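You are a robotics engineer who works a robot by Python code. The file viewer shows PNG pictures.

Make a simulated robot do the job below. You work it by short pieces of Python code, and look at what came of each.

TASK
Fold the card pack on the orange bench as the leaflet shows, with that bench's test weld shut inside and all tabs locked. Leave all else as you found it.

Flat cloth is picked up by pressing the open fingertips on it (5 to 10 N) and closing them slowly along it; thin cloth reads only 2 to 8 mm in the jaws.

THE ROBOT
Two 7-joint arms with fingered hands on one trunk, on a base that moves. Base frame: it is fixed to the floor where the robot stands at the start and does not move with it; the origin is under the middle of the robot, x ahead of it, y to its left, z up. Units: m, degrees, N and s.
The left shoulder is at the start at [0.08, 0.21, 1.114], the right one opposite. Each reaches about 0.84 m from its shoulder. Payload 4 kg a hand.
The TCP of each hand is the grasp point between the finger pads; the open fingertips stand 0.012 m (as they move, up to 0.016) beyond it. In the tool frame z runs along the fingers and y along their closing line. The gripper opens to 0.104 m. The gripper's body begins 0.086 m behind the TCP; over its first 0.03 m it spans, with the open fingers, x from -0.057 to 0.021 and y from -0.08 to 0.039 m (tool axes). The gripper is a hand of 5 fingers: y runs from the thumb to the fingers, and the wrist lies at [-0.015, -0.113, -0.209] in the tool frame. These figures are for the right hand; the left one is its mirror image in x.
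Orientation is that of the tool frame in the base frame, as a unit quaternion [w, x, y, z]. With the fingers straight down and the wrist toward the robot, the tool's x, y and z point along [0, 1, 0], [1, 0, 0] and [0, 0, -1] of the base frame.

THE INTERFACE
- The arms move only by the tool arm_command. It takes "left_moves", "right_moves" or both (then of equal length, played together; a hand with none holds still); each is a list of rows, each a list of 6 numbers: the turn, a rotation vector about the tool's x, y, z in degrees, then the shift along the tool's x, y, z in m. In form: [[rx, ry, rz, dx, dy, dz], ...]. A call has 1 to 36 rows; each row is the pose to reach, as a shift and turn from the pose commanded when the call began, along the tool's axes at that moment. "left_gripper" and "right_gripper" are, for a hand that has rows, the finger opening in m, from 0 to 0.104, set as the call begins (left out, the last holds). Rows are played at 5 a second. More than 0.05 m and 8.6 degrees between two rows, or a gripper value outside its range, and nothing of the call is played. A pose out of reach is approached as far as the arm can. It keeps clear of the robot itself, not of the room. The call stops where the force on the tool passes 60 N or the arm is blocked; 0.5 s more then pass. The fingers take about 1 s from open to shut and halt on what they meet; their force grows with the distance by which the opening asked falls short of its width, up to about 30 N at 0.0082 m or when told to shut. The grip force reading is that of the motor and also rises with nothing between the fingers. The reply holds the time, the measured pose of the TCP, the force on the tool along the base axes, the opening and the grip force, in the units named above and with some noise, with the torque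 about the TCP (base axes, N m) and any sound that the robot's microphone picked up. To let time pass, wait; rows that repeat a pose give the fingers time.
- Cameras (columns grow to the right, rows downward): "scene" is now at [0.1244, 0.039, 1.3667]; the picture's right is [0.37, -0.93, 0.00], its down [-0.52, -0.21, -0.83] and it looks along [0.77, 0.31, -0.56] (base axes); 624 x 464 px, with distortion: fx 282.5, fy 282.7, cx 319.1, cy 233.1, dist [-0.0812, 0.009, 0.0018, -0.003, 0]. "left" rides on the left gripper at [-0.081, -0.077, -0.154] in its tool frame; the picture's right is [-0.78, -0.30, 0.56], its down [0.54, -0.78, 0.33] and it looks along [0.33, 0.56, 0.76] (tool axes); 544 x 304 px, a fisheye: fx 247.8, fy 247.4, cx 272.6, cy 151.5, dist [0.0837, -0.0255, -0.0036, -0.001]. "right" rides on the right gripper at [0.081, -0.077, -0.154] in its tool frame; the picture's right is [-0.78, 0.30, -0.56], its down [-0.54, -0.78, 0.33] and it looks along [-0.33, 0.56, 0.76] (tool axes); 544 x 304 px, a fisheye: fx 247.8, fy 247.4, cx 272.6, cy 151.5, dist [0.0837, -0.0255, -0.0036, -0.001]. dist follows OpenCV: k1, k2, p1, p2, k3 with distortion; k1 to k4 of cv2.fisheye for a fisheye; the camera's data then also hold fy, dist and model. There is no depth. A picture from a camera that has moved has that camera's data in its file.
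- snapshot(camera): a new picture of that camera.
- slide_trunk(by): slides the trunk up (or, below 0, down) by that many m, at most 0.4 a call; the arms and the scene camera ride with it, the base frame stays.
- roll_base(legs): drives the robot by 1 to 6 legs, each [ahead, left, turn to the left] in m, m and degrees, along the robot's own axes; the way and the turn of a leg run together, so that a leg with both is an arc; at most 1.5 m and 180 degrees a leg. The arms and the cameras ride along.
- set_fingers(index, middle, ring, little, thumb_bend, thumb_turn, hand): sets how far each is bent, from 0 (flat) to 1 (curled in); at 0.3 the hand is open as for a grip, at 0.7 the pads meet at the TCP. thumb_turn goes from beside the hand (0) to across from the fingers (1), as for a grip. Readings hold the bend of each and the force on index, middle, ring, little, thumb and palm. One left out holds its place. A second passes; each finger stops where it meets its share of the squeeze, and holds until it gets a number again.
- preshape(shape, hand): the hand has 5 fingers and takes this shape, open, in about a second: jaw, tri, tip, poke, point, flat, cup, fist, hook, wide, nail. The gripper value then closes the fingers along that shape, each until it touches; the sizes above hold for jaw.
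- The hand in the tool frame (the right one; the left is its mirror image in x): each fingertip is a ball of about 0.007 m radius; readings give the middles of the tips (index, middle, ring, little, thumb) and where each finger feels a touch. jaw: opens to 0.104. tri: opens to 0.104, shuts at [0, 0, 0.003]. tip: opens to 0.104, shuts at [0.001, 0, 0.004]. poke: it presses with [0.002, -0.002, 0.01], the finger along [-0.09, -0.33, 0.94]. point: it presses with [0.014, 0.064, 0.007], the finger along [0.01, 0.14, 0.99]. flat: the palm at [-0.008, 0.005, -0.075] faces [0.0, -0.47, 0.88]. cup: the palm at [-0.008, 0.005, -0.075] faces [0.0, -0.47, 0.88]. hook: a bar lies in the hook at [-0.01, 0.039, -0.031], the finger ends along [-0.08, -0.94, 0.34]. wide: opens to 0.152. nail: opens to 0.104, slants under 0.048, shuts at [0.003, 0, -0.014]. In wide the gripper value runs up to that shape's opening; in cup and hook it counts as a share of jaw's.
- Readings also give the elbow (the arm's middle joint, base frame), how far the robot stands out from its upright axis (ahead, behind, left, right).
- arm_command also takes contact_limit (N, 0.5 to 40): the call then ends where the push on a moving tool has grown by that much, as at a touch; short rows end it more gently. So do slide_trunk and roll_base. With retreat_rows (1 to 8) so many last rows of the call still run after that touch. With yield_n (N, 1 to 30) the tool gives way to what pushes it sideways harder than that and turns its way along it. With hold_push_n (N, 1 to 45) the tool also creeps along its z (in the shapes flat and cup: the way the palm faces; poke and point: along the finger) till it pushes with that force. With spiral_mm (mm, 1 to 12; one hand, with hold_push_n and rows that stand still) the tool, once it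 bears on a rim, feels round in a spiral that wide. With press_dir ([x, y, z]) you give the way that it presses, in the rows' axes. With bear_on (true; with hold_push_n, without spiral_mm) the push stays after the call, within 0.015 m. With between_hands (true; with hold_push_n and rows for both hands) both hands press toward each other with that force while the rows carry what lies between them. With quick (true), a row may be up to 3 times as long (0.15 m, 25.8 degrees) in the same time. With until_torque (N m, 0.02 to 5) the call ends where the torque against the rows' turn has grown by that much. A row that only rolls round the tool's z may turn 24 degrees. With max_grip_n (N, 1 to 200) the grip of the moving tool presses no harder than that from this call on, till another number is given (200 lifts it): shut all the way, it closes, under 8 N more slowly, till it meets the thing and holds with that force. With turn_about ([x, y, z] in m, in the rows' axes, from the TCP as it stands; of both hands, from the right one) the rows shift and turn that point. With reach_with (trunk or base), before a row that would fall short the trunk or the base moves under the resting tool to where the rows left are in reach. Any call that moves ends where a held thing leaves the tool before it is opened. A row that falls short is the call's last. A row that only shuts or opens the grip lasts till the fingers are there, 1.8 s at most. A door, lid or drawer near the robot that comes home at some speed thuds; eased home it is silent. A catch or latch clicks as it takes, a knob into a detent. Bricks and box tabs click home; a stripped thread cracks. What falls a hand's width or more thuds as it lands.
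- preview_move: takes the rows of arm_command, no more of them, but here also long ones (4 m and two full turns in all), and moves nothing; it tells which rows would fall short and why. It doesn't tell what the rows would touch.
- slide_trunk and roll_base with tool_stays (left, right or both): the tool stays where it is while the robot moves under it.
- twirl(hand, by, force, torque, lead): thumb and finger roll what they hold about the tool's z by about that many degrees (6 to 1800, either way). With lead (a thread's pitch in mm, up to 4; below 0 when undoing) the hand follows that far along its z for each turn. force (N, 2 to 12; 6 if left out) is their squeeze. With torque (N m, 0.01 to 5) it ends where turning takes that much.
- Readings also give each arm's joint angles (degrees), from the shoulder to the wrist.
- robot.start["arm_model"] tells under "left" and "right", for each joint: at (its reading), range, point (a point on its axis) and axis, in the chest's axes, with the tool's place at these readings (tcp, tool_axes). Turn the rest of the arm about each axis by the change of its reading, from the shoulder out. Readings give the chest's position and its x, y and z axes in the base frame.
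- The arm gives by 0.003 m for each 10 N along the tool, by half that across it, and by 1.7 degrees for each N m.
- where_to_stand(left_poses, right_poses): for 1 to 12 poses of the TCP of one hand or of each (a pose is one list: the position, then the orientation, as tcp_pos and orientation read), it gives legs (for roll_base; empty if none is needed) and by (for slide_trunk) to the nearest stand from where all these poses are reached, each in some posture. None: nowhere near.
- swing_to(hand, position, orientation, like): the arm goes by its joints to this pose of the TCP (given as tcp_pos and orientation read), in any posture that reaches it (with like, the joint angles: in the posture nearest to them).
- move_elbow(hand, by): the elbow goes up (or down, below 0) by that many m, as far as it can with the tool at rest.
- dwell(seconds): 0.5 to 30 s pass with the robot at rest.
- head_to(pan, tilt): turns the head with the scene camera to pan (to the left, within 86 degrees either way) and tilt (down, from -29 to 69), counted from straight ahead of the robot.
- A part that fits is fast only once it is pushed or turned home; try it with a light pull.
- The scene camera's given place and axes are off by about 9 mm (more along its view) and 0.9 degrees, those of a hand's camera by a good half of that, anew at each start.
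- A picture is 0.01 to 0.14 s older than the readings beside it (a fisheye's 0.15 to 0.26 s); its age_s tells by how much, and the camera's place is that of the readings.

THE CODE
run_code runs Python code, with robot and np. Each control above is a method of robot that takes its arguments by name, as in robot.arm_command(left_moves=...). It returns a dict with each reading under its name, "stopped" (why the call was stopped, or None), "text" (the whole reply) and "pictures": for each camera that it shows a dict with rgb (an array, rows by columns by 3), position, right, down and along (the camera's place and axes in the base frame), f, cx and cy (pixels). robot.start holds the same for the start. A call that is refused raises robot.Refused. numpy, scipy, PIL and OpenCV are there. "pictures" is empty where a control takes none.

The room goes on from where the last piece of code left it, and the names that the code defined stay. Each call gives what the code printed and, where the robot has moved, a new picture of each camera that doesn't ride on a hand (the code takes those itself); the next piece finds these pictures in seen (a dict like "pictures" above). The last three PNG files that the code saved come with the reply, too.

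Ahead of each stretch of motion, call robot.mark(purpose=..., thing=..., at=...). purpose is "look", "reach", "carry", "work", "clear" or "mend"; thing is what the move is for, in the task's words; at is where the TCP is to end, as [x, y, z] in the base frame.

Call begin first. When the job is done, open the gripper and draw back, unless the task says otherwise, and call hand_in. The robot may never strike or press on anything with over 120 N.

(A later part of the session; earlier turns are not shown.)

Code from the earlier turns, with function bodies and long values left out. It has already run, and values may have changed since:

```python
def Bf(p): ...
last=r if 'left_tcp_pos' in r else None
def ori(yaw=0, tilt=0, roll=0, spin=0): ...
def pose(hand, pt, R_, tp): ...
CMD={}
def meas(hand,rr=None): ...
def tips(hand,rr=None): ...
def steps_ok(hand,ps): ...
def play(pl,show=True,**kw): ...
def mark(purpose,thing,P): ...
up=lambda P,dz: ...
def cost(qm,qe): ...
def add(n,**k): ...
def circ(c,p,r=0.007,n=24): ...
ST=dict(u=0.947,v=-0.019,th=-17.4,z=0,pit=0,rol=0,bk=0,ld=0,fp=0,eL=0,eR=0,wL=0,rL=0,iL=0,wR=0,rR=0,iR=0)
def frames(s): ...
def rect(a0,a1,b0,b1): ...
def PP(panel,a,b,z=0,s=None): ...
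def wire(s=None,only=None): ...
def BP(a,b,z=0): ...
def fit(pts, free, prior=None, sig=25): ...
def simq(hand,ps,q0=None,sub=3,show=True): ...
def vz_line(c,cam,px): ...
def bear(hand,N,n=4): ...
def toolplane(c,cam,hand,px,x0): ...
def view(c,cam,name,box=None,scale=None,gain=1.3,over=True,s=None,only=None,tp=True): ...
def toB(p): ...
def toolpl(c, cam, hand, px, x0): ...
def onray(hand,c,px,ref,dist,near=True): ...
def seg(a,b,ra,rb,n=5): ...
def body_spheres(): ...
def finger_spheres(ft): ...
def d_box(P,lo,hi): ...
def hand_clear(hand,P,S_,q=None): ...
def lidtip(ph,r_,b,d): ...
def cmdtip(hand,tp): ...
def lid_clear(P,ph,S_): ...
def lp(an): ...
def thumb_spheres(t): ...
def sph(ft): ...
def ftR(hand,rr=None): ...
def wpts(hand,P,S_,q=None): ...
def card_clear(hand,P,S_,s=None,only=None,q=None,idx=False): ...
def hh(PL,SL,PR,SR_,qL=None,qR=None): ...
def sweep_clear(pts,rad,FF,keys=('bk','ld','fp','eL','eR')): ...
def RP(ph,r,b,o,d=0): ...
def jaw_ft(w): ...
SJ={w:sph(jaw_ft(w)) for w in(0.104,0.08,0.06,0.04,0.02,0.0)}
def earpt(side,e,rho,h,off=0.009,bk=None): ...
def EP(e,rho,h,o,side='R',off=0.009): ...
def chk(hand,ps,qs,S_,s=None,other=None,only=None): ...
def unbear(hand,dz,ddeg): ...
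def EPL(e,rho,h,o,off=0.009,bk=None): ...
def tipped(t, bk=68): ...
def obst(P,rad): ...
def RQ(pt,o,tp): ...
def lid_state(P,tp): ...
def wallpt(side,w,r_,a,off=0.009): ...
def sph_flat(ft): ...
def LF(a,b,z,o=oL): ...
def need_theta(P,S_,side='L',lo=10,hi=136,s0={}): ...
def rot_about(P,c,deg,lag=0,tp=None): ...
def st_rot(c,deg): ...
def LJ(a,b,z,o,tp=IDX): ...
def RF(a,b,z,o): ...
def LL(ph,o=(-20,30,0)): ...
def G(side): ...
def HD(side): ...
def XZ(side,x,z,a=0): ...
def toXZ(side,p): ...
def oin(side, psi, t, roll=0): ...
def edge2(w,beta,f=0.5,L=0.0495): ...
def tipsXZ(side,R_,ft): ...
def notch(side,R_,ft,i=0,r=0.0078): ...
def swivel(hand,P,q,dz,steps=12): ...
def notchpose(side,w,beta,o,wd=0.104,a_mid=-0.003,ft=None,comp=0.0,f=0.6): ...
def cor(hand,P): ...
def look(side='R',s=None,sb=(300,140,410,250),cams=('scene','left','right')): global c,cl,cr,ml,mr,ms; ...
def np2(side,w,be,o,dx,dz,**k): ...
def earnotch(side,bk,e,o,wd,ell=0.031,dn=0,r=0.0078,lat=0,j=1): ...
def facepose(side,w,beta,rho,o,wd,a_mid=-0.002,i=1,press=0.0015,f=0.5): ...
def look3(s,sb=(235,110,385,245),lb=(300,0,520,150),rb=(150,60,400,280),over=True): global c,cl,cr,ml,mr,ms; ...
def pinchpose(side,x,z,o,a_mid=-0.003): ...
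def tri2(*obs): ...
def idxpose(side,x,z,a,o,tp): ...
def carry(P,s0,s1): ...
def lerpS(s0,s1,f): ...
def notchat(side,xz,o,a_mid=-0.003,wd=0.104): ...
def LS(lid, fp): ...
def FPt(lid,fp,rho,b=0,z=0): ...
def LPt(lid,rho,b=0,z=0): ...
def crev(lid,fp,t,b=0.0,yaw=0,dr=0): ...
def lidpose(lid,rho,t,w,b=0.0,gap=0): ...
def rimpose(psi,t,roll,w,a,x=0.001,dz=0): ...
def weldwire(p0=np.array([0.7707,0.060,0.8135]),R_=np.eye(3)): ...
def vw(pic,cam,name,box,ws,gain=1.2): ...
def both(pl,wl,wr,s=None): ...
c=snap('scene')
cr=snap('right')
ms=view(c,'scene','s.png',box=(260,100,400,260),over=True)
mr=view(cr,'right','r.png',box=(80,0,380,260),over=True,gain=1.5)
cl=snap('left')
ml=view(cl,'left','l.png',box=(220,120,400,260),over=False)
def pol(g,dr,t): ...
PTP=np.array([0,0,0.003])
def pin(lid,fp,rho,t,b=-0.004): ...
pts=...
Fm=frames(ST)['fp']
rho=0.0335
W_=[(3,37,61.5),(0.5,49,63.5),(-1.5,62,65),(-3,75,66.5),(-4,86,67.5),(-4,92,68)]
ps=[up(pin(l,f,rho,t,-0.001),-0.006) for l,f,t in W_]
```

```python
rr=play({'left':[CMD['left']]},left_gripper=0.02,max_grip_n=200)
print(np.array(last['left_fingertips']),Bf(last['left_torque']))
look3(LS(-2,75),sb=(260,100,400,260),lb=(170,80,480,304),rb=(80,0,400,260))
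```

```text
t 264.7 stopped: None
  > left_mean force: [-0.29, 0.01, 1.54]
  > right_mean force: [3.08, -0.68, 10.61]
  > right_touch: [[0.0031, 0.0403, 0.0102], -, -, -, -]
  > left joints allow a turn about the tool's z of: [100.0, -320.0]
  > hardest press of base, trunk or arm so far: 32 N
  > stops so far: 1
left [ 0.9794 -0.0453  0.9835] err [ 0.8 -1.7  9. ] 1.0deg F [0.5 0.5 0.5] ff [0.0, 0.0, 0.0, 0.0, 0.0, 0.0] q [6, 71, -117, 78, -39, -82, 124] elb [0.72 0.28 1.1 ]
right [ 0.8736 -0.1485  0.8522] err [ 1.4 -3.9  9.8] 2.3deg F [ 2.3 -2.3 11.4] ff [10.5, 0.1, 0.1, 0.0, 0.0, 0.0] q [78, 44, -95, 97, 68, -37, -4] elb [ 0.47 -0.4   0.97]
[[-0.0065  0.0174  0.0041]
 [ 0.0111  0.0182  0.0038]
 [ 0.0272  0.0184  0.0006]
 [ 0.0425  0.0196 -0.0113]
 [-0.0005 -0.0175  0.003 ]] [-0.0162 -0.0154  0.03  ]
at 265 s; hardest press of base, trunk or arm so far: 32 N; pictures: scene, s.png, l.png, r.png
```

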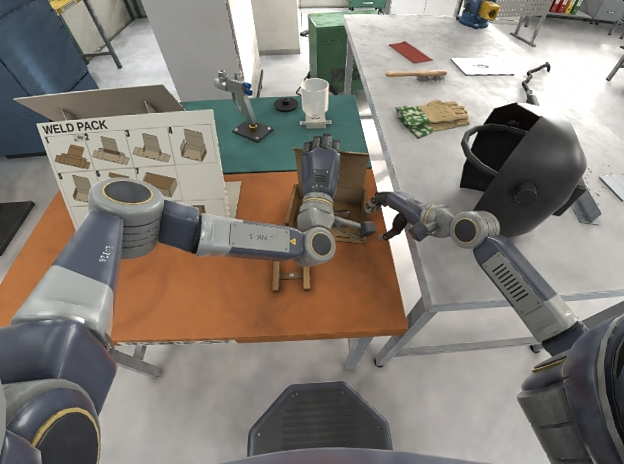

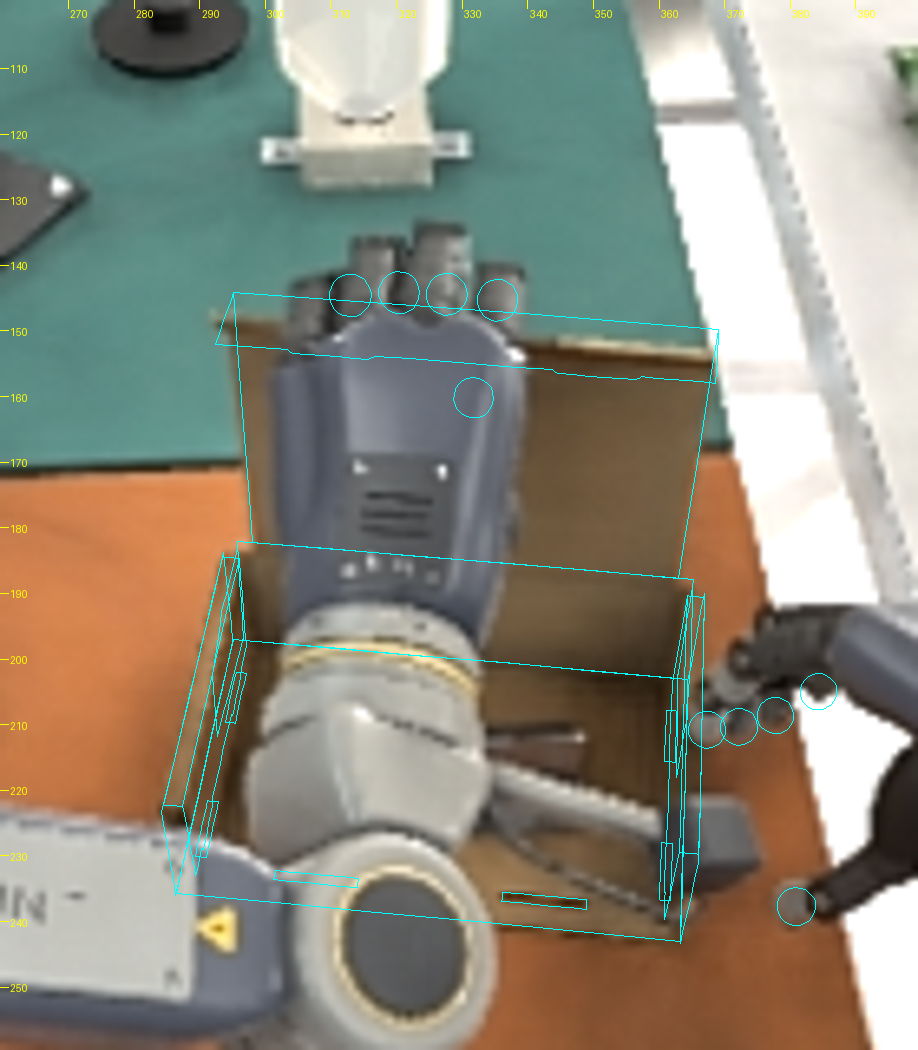

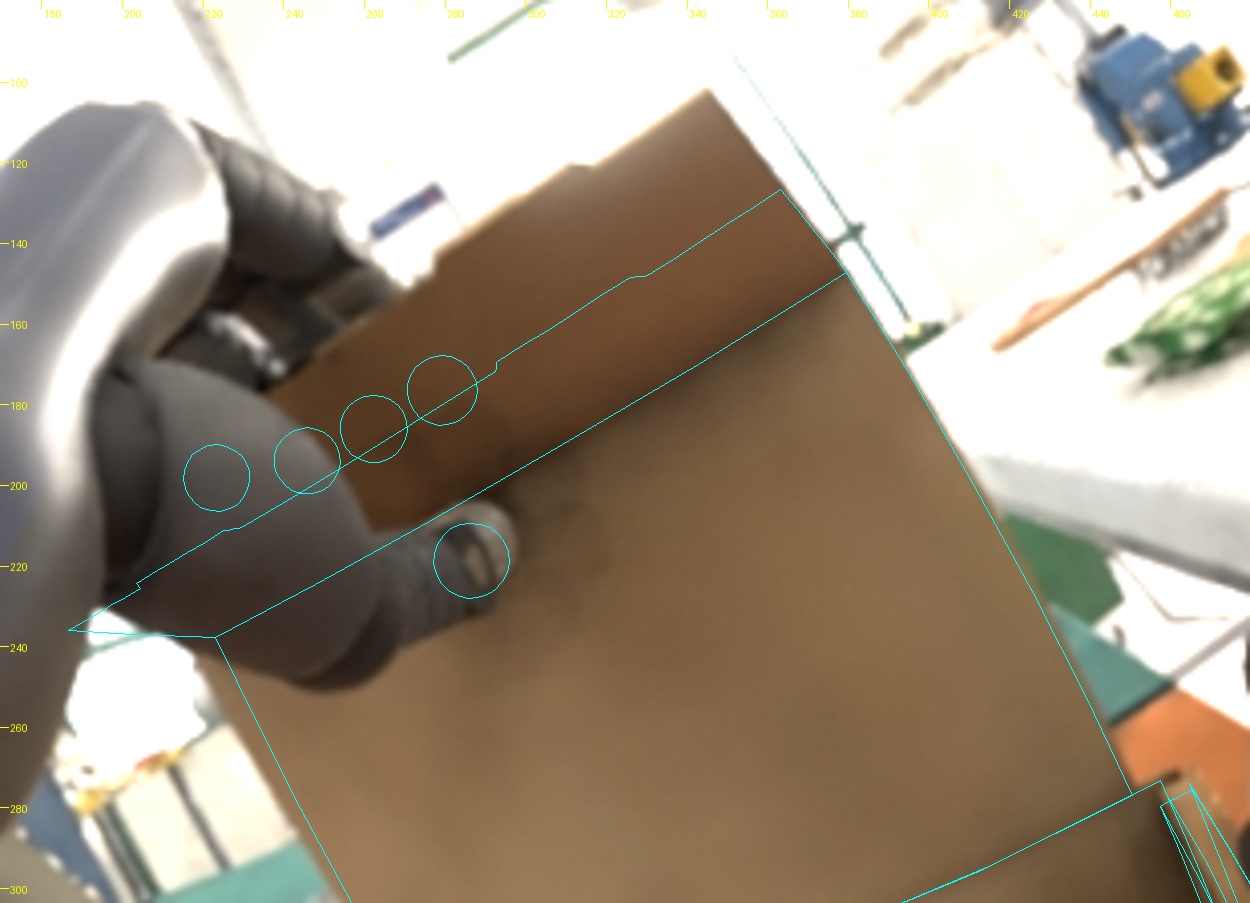

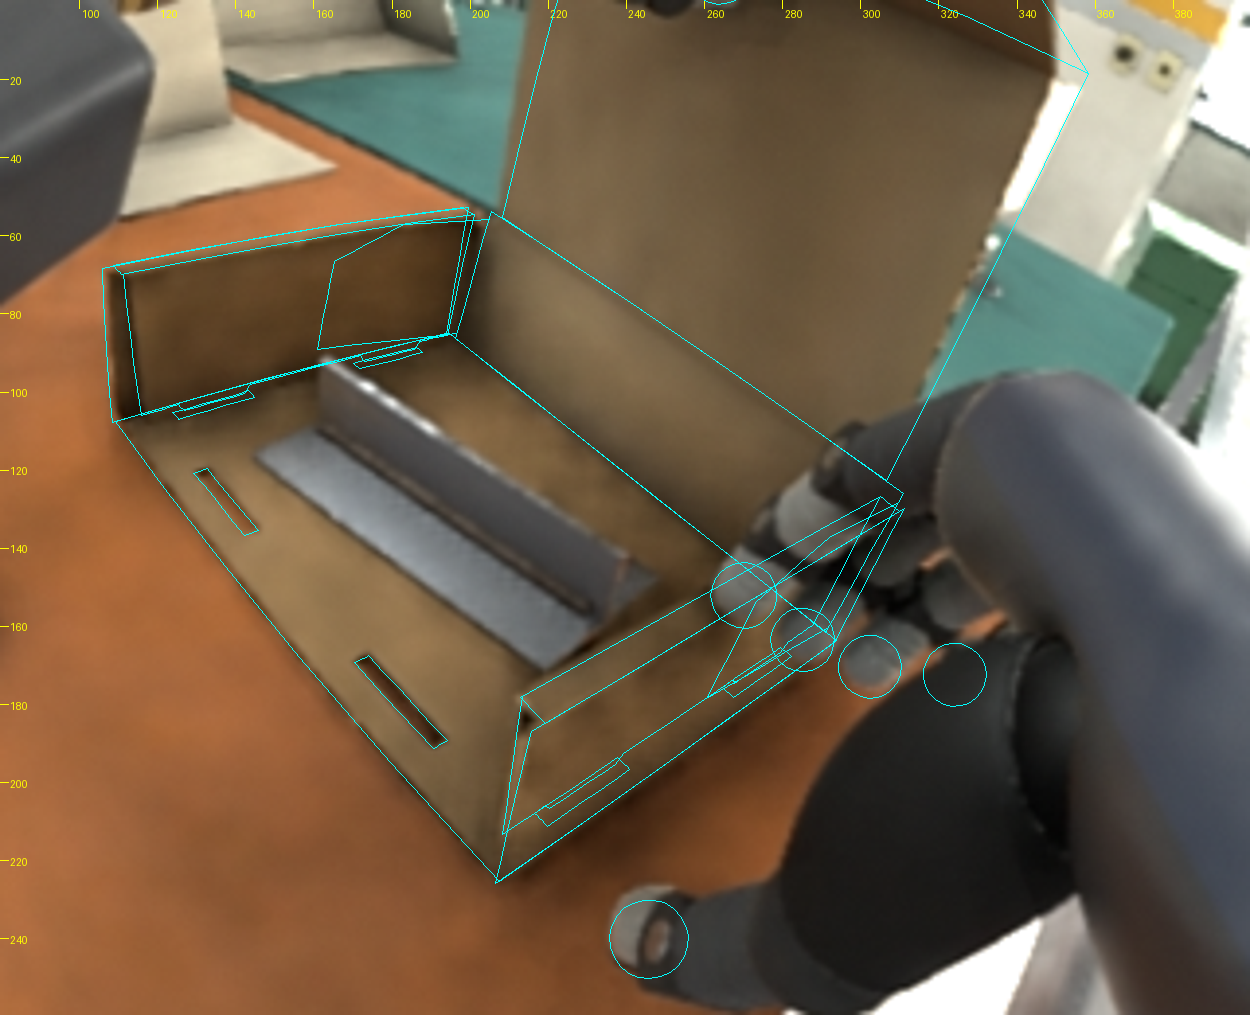

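```python
ST.update(LS(4,48))
pts=[(cr,'right',mr(364,659),'base',-0.0545,-0.0285),(cr,'right',mr(440,745),'base',-0.0545,-0.0615),(cr,'right',mr(202,469),'base',-0.0545,0.0615),(cr,'right',mr(254,533),'base',-0.0545,0.0285),
 (c,'scene',ms(504,897),'base',-0.0545,-0.0285),(c,'scene',ms(588,905),'base',-0.0545,-0.0615),(cr,'right',mr(497,215),'ld',0,0.0877),(cl,'left',ml(1127,795),'ld',0,-0.0877),(c,'scene',ms(247,543),'ld',0,0.0877),
 (cl,'left',ml(851,280),'ld',0.120,-0.0877),(cr,'right',mr(1054,78),'ld',0.120,-0.0877),
 (cl,'left',ml(708,90),'fp',0.0495,-0.085),(c,'scene',ms(716,356),'fp',0.0495,-0.085),(c,'scene',ms(210,313),'fp',0.0495,0.085)]
fit(pts,['u','v','th','bk','ld','fp'],sig=100)
print('crease R',[toB(x) if i==0 else x for i,x in enumerate(tri2((cl,'left',ml(851,280)),(cr,'right',mr(1054,78))))])
print('corner R',[toB(x) if i==0 else x for i,x in enumerate(tri2((cl,'left',ml(708,90)),(c,'scene',ms(716,356))))])
Fm=frames(ST)['fp']; print(((tips('left')-Fm[0])@Fm[1]).round(4)); print('lid',ST['bk']+ST['ld']-90)
look3({},sb=(260,100,400,260),lb=(170,80,480,304),rb=(80,0,400,260))
```

```text
{'u': 0.9335, 'v': -0.0346, 'th': -9.2, 'bk': 83.7, 'ld': 12.8, 'fp': 41.5} res [-0.2 -0.3  0.6 -0.5 -0.4  0.4 -0.5 -0.2 -0.3 -0.2 -0.3 -0.3  0.5  0.5  0.3  0.5  0.5  0.1  0.   0.8  0.3 -0.6  0.3 -0.3  0.8 -0.4 -0.7  0.5]
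crease R [array([ 0.0584, -0.0881,  0.1724]), [0.5, 0.5]]
corner R [array([ 0.0218, -0.0841,  0.2072]), [0.7, 0.7]]
[[ 0.0163 -0.0099 -0.0142]
 [ 0.0166  0.0077 -0.015 ]
 [ 0.0194  0.0239 -0.0142]
 [ 0.0308  0.0393 -0.0112]
 [ 0.0049 -0.0038  0.0188]]
lid 6.470991662271842
at 265 s; hardest press of base, trunk or arm so far: 32 N; pictures: s.png, l.png, r.png
```

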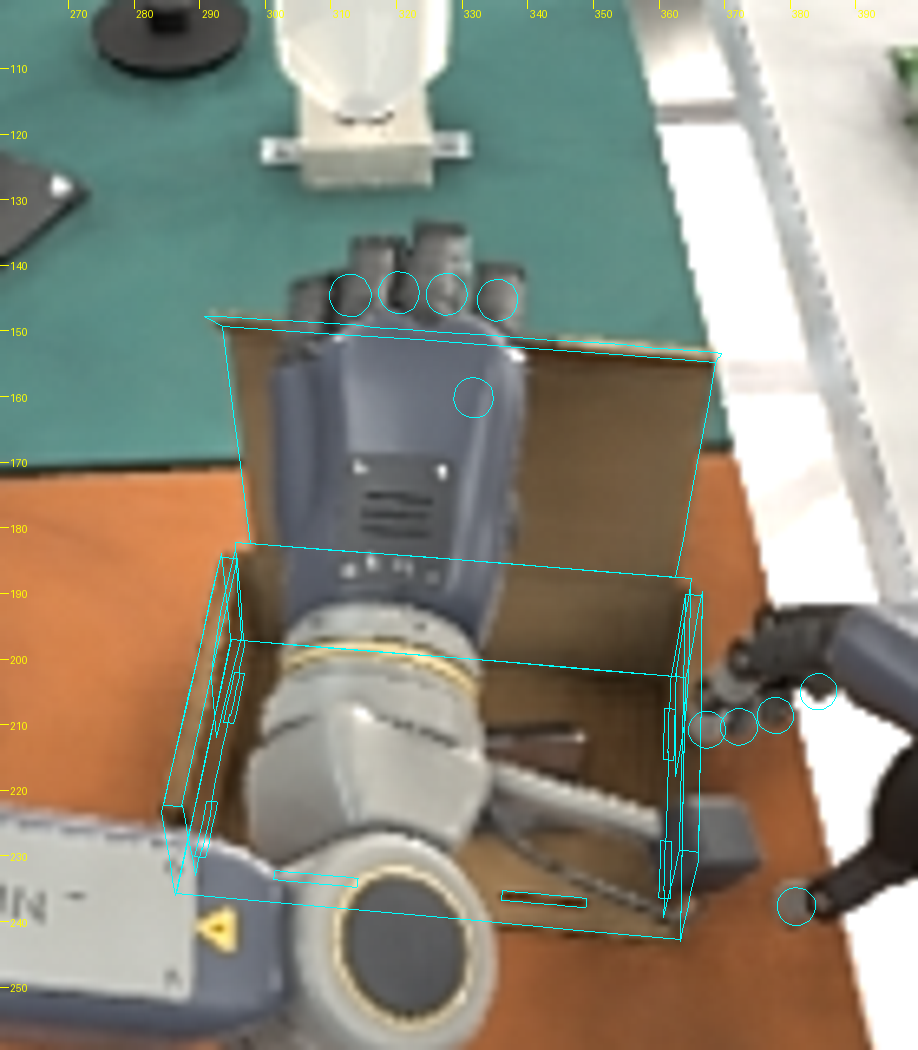

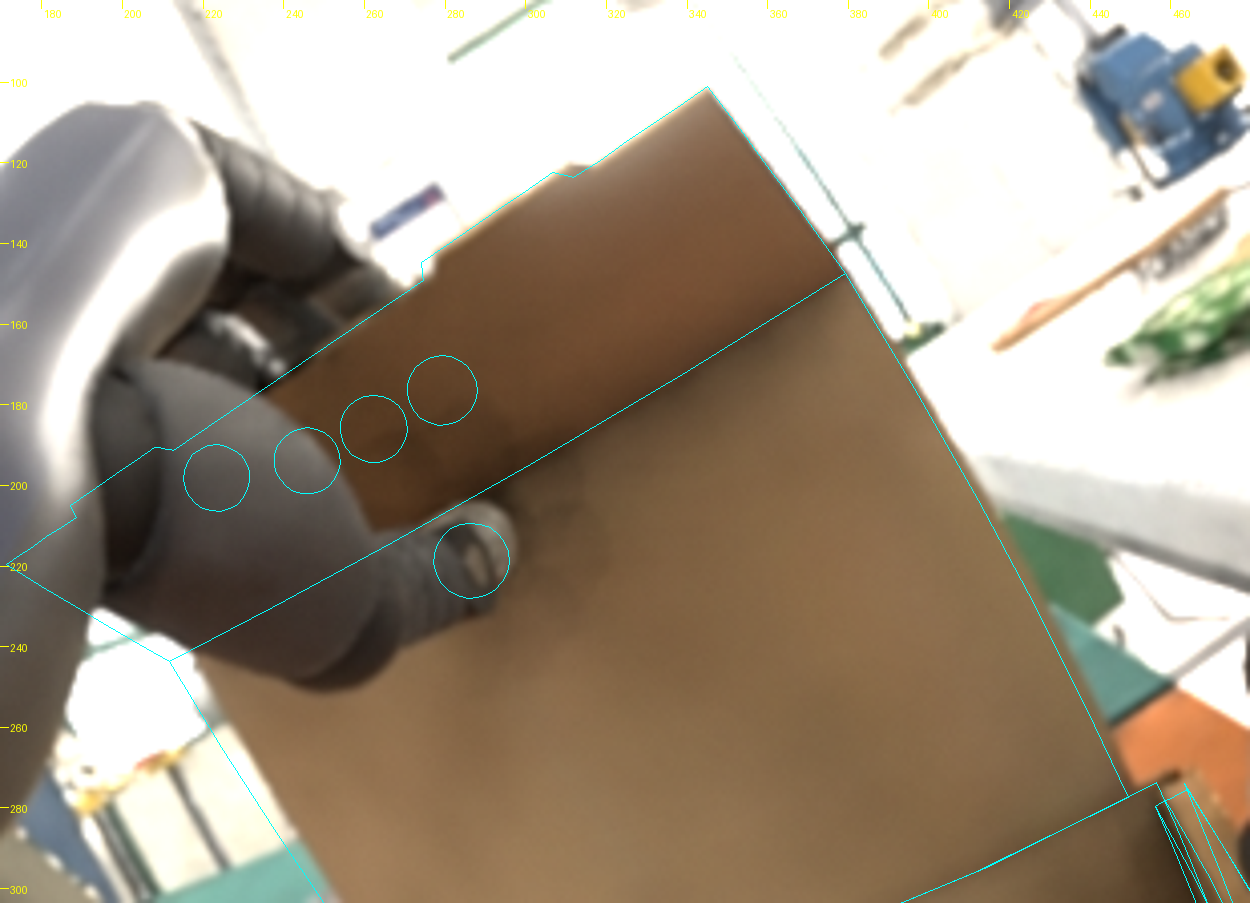

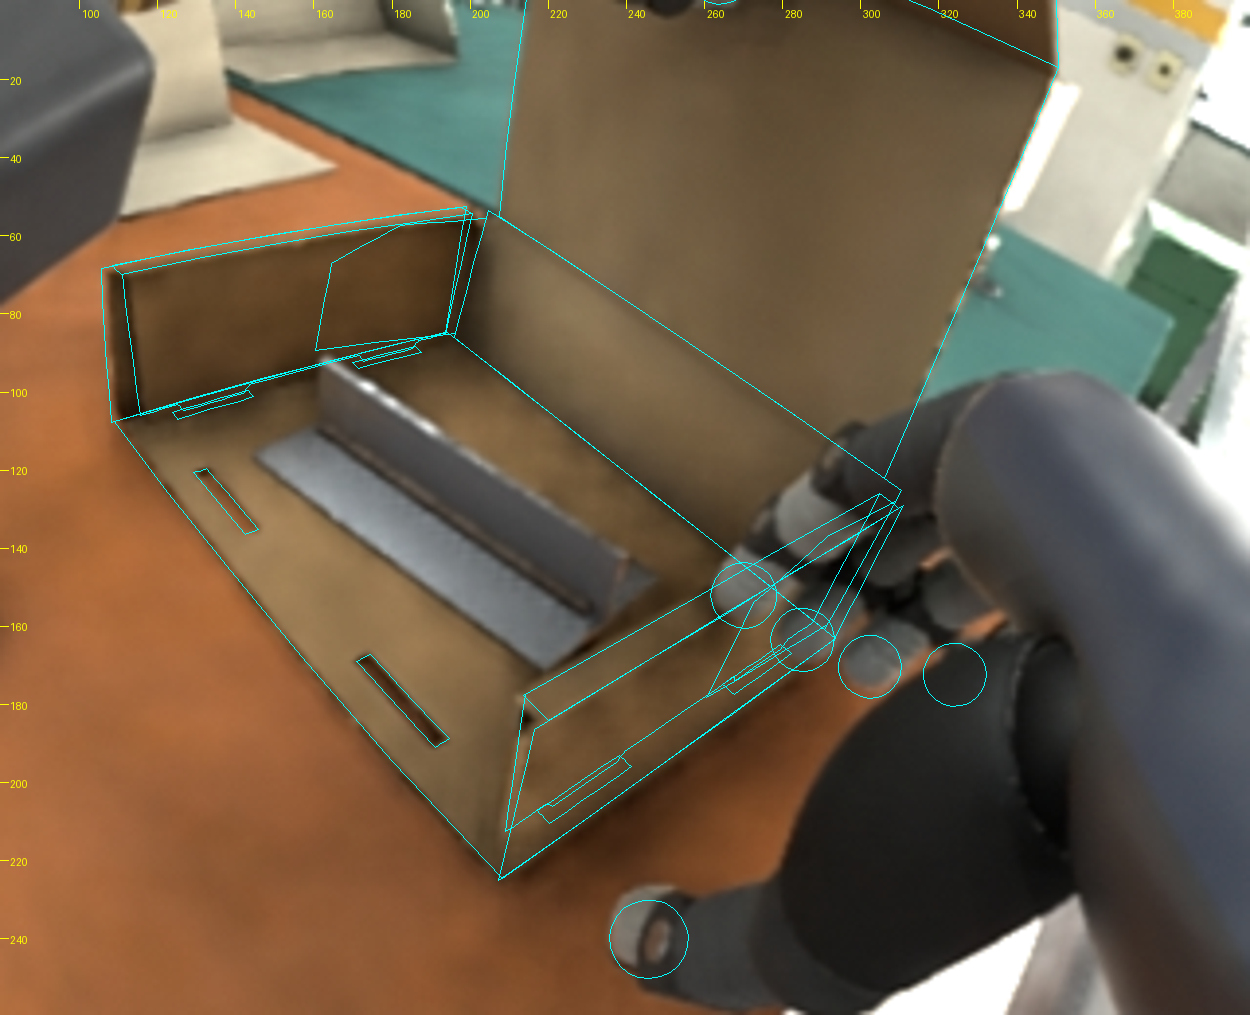

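```python
ea=BP(1,0,0)-BP(0,0,0); eb=BP(0,1,0)-BP(0,0,0)
ITP=np.array([0.006,0.0175,0.004])
def fpush(lid,fp,rho,t,gap=0,F=0,b=-0.010,tp=ITP):
    P=pose('left',FPt(lid,fp,rho,b,-0.009-gap),ori(ST['th'],t),tp); d=LPt(0,0,b)-FPt(lid,fp,rho,b); d/=np.linalg.norm(d)
    return (P[0]+d*F*0.0006,P[1])
W_=[(6.5,41.5,0.030,66,0.006,0),(6.5,41.5,0.044,64,0.003,0),(15,46,0.0445,63,0,0.7),(19,56,0.043,63,0,2),(15,70,0.0415,63,0,3.5),(7,85,0.040,63,0,5),(1,100,0.039,63,0,6.5),(-3,114,0.0378,63,0,7.5),(-5,126,0.0366,63,0,8.5),(-6,134,0.0358,63,0,9)]
ps=[fpush(*w) for w in W_]
print(steps_ok('left',ps),[toB(P[0]).round(4)[::2].tolist() for P in [CMD['left'],meas('left')]+ps])
both({'left':ps,'right':[CMD['right']]*len(ps)},0.02,0.06,[LS(w[0],w[1]) for w in W_])
for w in W_:
    P=fpush(*w[:5]); pts,rad=wpts('left',P,SJ[0.02]); F=frames({**ST,**LS(w[0],w[1])})['fp']; d=d_box((pts-F[0])@F[1],[0,-0.0877,-0.002],[0.052,0.0877,0])-rad
    print(w[:2],'fingers',d[len(body_spheres()):-11].reshape(4,8).min(1).round(4),'thumb',d[-11:].min().round(4),card_clear('left',P,SJ[0.02],LS(w[0],w[1]),['ld']))
```

```text
True [[0.0459, 0.1721], [0.047, 0.1811], [0.0366, 0.1913], [0.0236, 0.1988], [-0.0041, 0.1863], [-0.0164, 0.1736], [-0.0092, 0.168], [0.008, 0.1654], [0.0211, 0.1591], [0.0309, 0.1517], [0.0375, 0.1448], [0.0417, 0.1404]]
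0 ('fp', 0.0016) ('weld', 0.1248) | ('wR', -0.0041) ('bench', 0.0214) 0.0743 hh 0.0386 [8, 72, -115, 83, -35, -82, 120] [75, 45, -95, 96, 68, -38, -4]
1 ('fp', 0.0024) ('weld', 0.1405) | ('wR', -0.0041) ('bench', 0.0214) 0.0743 hh 0.0351 [9, 73, -114, 88, -33, -83, 117] [75, 45, -95, 96, 68, -38, -4]
2 ('fp', -0.0007) ('weld', 0.1351) | ('wR', -0.0041) ('bench', 0.0214) 0.0743 hh 0.038 [10, 71, -116, 92, -34, -87, 115] [75, 45, -95, 96, 68, -38, -4]
3 ('fp', -0.0013) ('weld', 0.1254) | ('wR', -0.0041) ('bench', 0.0214) 0.0743 hh 0.0442 [10, 69, -118, 92, -36, -89, 116] [75, 45, -95, 96, 68, -38, -4]
4 ('fp', -0.0022) ('weld', 0.1183) | ('wR', -0.0041) ('bench', 0.0214) 0.0743 hh 0.0434 [9, 69, -118, 90, -36, -88, 117] [75, 45, -95, 96, 68, -38, -4]
5 ('fp', -0.0033) ('weld', 0.1125) | ('wR', -0.0041) ('bench', 0.0214) 0.0743 hh 0.0408 [9, 69, -117, 87, -35, -85, 119] [75, 45, -95, 96, 68, -38, -4]
6 ('fp', -0.0043) ('weld', 0.1051) | ('wR', -0.0041) ('bench', 0.0214) 0.0743 hh 0.0429 [8, 69, -117, 83, -35, -83, 120] [75, 45, -95, 96, 68, -38, -4]
7 ('fp', -0.0049) ('weld', 0.0977) | ('wR', -0.0041) ('bench', 0.0214) 0.0743 hh 0.0473 [7, 69, -117, 80, -35, -81, 122] [75, 45, -95, 96, 68, -38, -4]
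8 ('fp', -0.0052) ('weld', 0.0909) | ('wR', -0.0041) ('bench', 0.0214) 0.0743 hh 0.052 [6, 68, -117, 78, -36, -80, 123] [75, 45, -95, 96, 68, -38, -4]
9 ('fp', -0.0051) ('weld', 0.0865) | ('wR', -0.0041) ('bench', 0.0214) 0.0743 hh 0.0542 [6, 68, -117, 76, -36, -80, 124] [75, 45, -95, 96, 68, -38, -4]
(6.5, 41.5) fingers [0.0056 0.0061 0.0052 0.0016] thumb 0.0112 {'ld': 0.0199}
(6.5, 41.5) fingers [0.0026 0.0031 0.0024 0.0039] thumb 0.0145 {'ld': 0.034}
(15, 46) fingers [-0.0005  0.      0.0004  0.0054] thumb 0.0185 {'ld': 0.038}
(19, 56) fingers [-0.0005 -0.0001  0.0013  0.007 ] thumb 0.0175 {'ld': 0.0365}
(15, 70) fingers [-0.0005 -0.0002  0.002   0.0084] thumb 0.0158 {'ld': 0.035}
(7, 85) fingers [-0.0005 -0.0002  0.0024  0.0095] thumb 0.0143 {'ld': 0.0336}
(1, 100) fingers [-0.0005 -0.0003  0.0029  0.0115] thumb 0.0127 {'ld': 0.0326}
(-3, 114) fingers [-0.0004 -0.0003  0.0033  0.0136] thumb 0.011 {'ld': 0.0308}
(-5, 126) fingers [-0.0004 -0.0004  0.0037  0.0153] thumb 0.0097 {'ld': 0.0275}
(-6, 134) fingers [-0.0003 -0.0004  0.0038  0.0162] thumb 0.0092 {'ld': 0.0246}
at 265 s; hardest press of base, trunk or arm so far: 32 N; pictures: none, as the robot has not moved
```

```python
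mark('work','front flap of the lid',ps[-1])
rr=play({'left':ps})
print(np.array(last['left_fingertips'])[:2],toXZ('R',tips('right')[0]),Bf(last['left_torque']))
look3(LS(-6,134),sb=(260,100,400,260),lb=(170,80,480,304),rb=(80,0,400,260))
```

```text
t 267.2 stopped: None
  > left_touch: [-, -, -, [0.0445, 0.0178, -0.0179], -]
  > right_touch: [[0.004, 0.0397, 0.0113], -, -, -, -]
  > left joints allow a turn about the tool's z of: [330.0, -310.0]
  > hardest press of base, trunk or arm so far: 32 N
  > stops so far: 1
left [ 0.9727 -0.0463  0.9449] err [-1.3 -1.1  2.1] 0.6deg F [0.4 0.5 2.5] ff [0.0, 0.0, 0.0, 2.2, 0.0, 0.0] q [6, 68, -116, 77, -36, -80, 122] elb [0.72 0.27 1.08]
right [ 0.8735 -0.1485  0.852 ] err [ 1.3 -3.9  9.6] 2.3deg F [ 2.3 -1.7 10. ] ff [10.2, 0.1, 0.0, 0.0, 0.0, 0.0] q [77, 44, -95, 97, 68, -37, -4] elb [ 0.47 -0.4   0.97]
[[-0.0065  0.0174  0.0041]
 [ 0.0111  0.0182  0.0038]] [ 0.0016  0.0595 -0.0119] [ 0.1085  0.035  -0.01  ]
at 267 s; hardest press of base, trunk or arm so far: 32 N; pictures: scene, s.png, l.png, r.png
```

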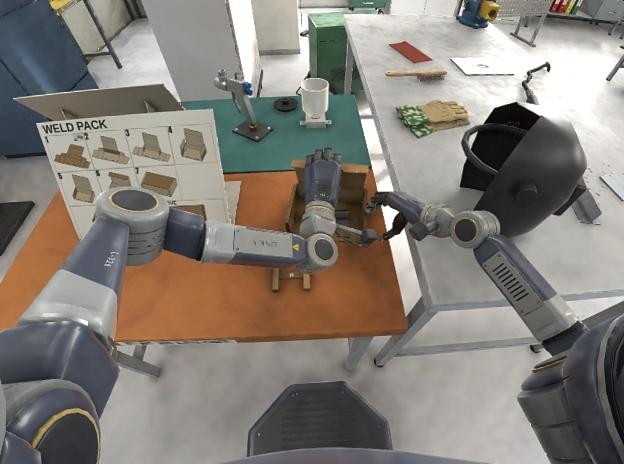

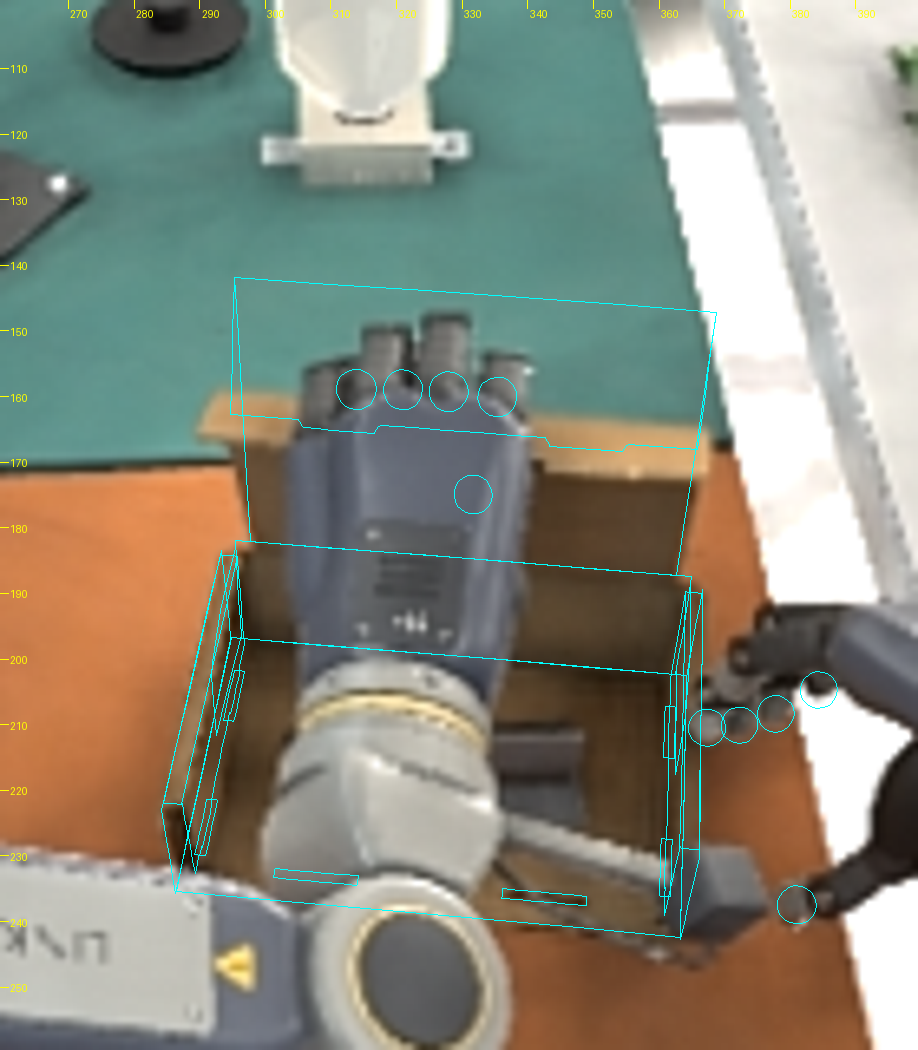

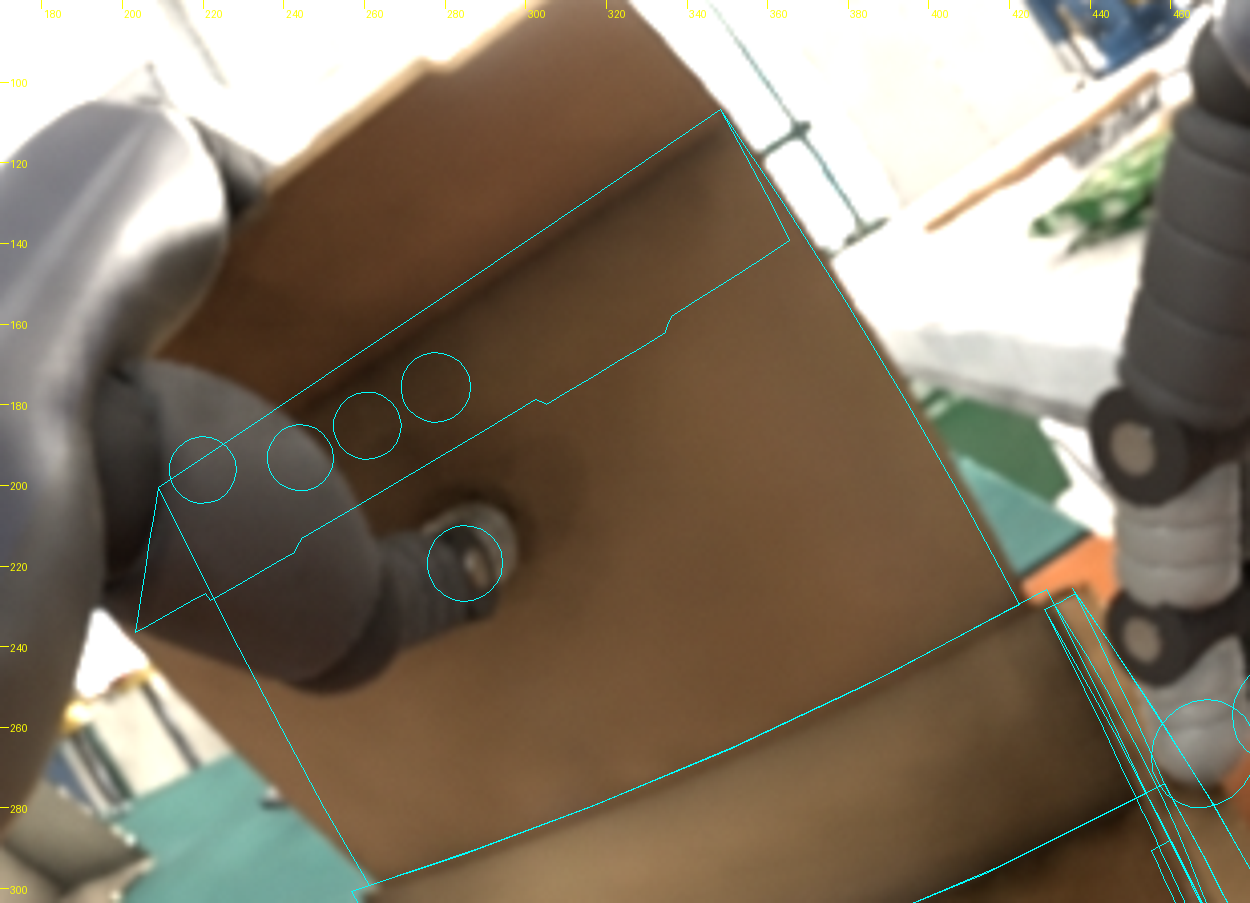

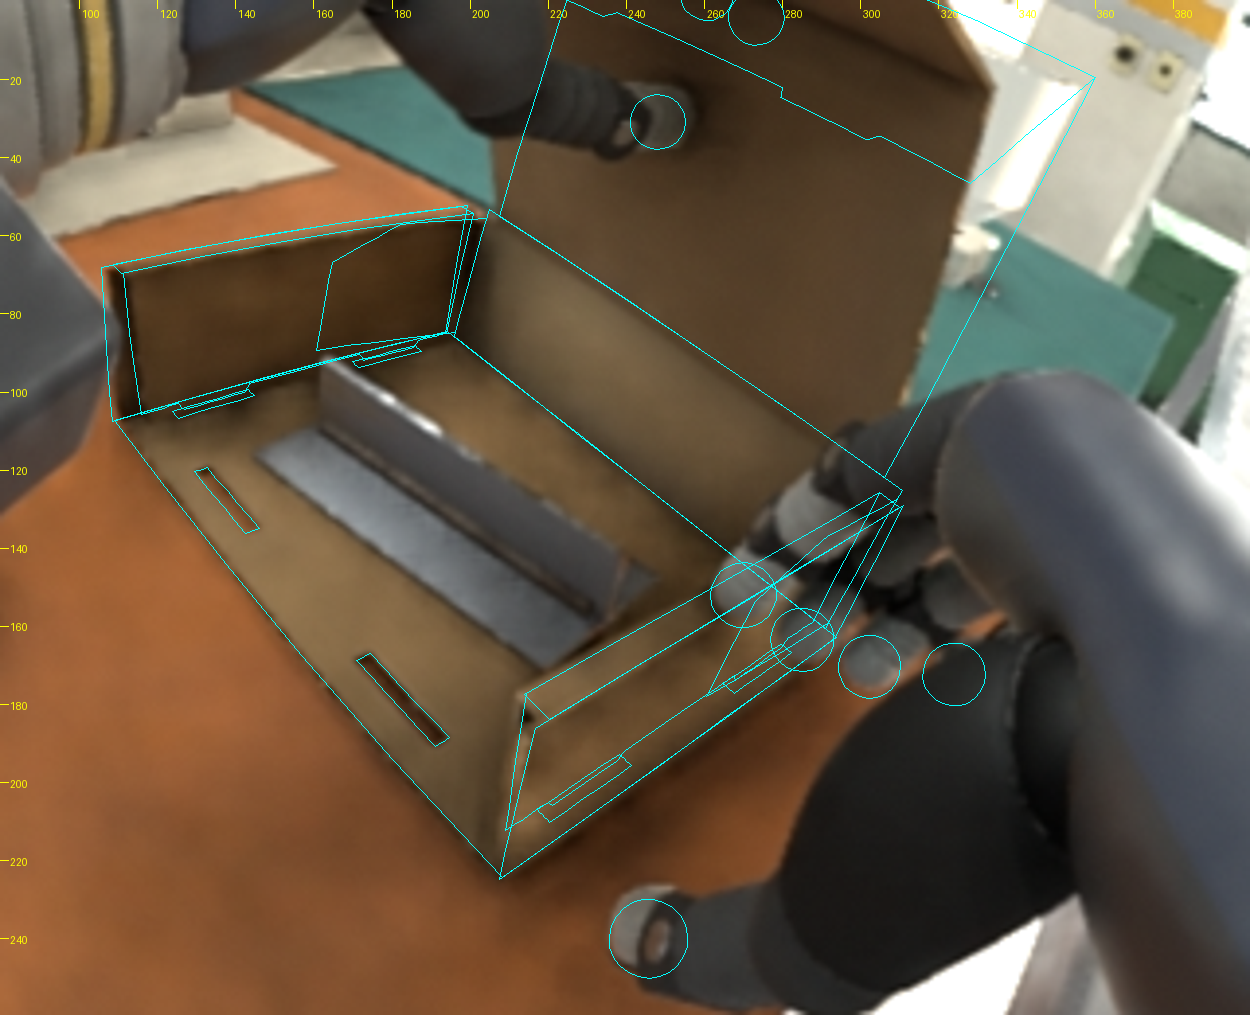

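```python
ST.update(LS(28,43))
pts=[(cr,'right',mr(362,659),'base',-0.0545,-0.0285),(cr,'right',mr(441,743),'base',-0.0545,-0.0615),(cr,'right',mr(202,469),'base',-0.0545,0.0615),(cr,'right',mr(254,531),'base',-0.0545,0.0285),
 (c,'scene',ms(504,897),'base',-0.0545,-0.0285),(cr,'right',mr(497,215),'ld',0,0.0877),(cl,'left',ml(1022,592),'ld',0,-0.0877),(c,'scene',ms(249,543),'ld',0,0.0877),
 (cl,'left',ml(722,112),'ld',0.120,-0.0877),(cr,'right',mr(991,92),'ld',0.120,-0.0877),(c,'scene',ms(708,428),'ld',0.120,-0.0877),(c,'scene',ms(216,394),'ld',0.120,0.0877),
 (c,'scene',ms(709,478),'fp',0.0495,-0.085),(c,'scene',ms(198,436),'fp',0.0495,0.085)]
fit(pts,['u','v','th','bk','ld','fp'],sig=100)
print('lid',ST['bk']+ST['ld']-90)
for pn in('ld','fp'):
    Fm=frames(ST)[pn]; print(pn,((tips('left')-Fm[0])@Fm[1]).round(4).tolist())
print(card_clear('left',meas('left'),SJ[0.02],None,['ld','fp'],idx=True),len(body_spheres()))
look3({},sb=(260,100,400,260),lb=(170,50,480,304),rb=(80,0,400,260))
```

```text
{'u': 0.9335, 'v': -0.0347, 'th': -9.3, 'bk': 84.6, 'ld': 25.1, 'fp': 48.6} res [ 0.3 -0.5  0.3 -0.2 -0.2  0.1 -0.4 -0.  -0.3 -0.5  0.4  0.3 -0.   3.3  0.2 -0.1  1.6  1.1  1.1 -0.1  0.9  0.3 -0.6 -0.3  0.6 -0.1 -1.   0.2]
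lid 19.75722094362939
ld [[0.1036, -0.0115, -0.0157], [0.1043, 0.0061, -0.016], [0.1068, 0.0222, -0.014], [0.1182, 0.0375, -0.0061], [0.0799, -0.0053, 0.0115]]
fp [[-0.024, -0.0115, 0.0034], [-0.0237, 0.0061, 0.0026], [-0.0205, 0.0222, 0.0022], [-0.0071, 0.0375, -0.0011], [-0.0192, -0.0053, 0.0391]]
{'ld': (-0.0045, 54), 'fp': (-0.0042, 53)} 23
at 267 s; hardest press of base, trunk or arm so far: 32 N; pictures: s.png, l.png, r.png
```

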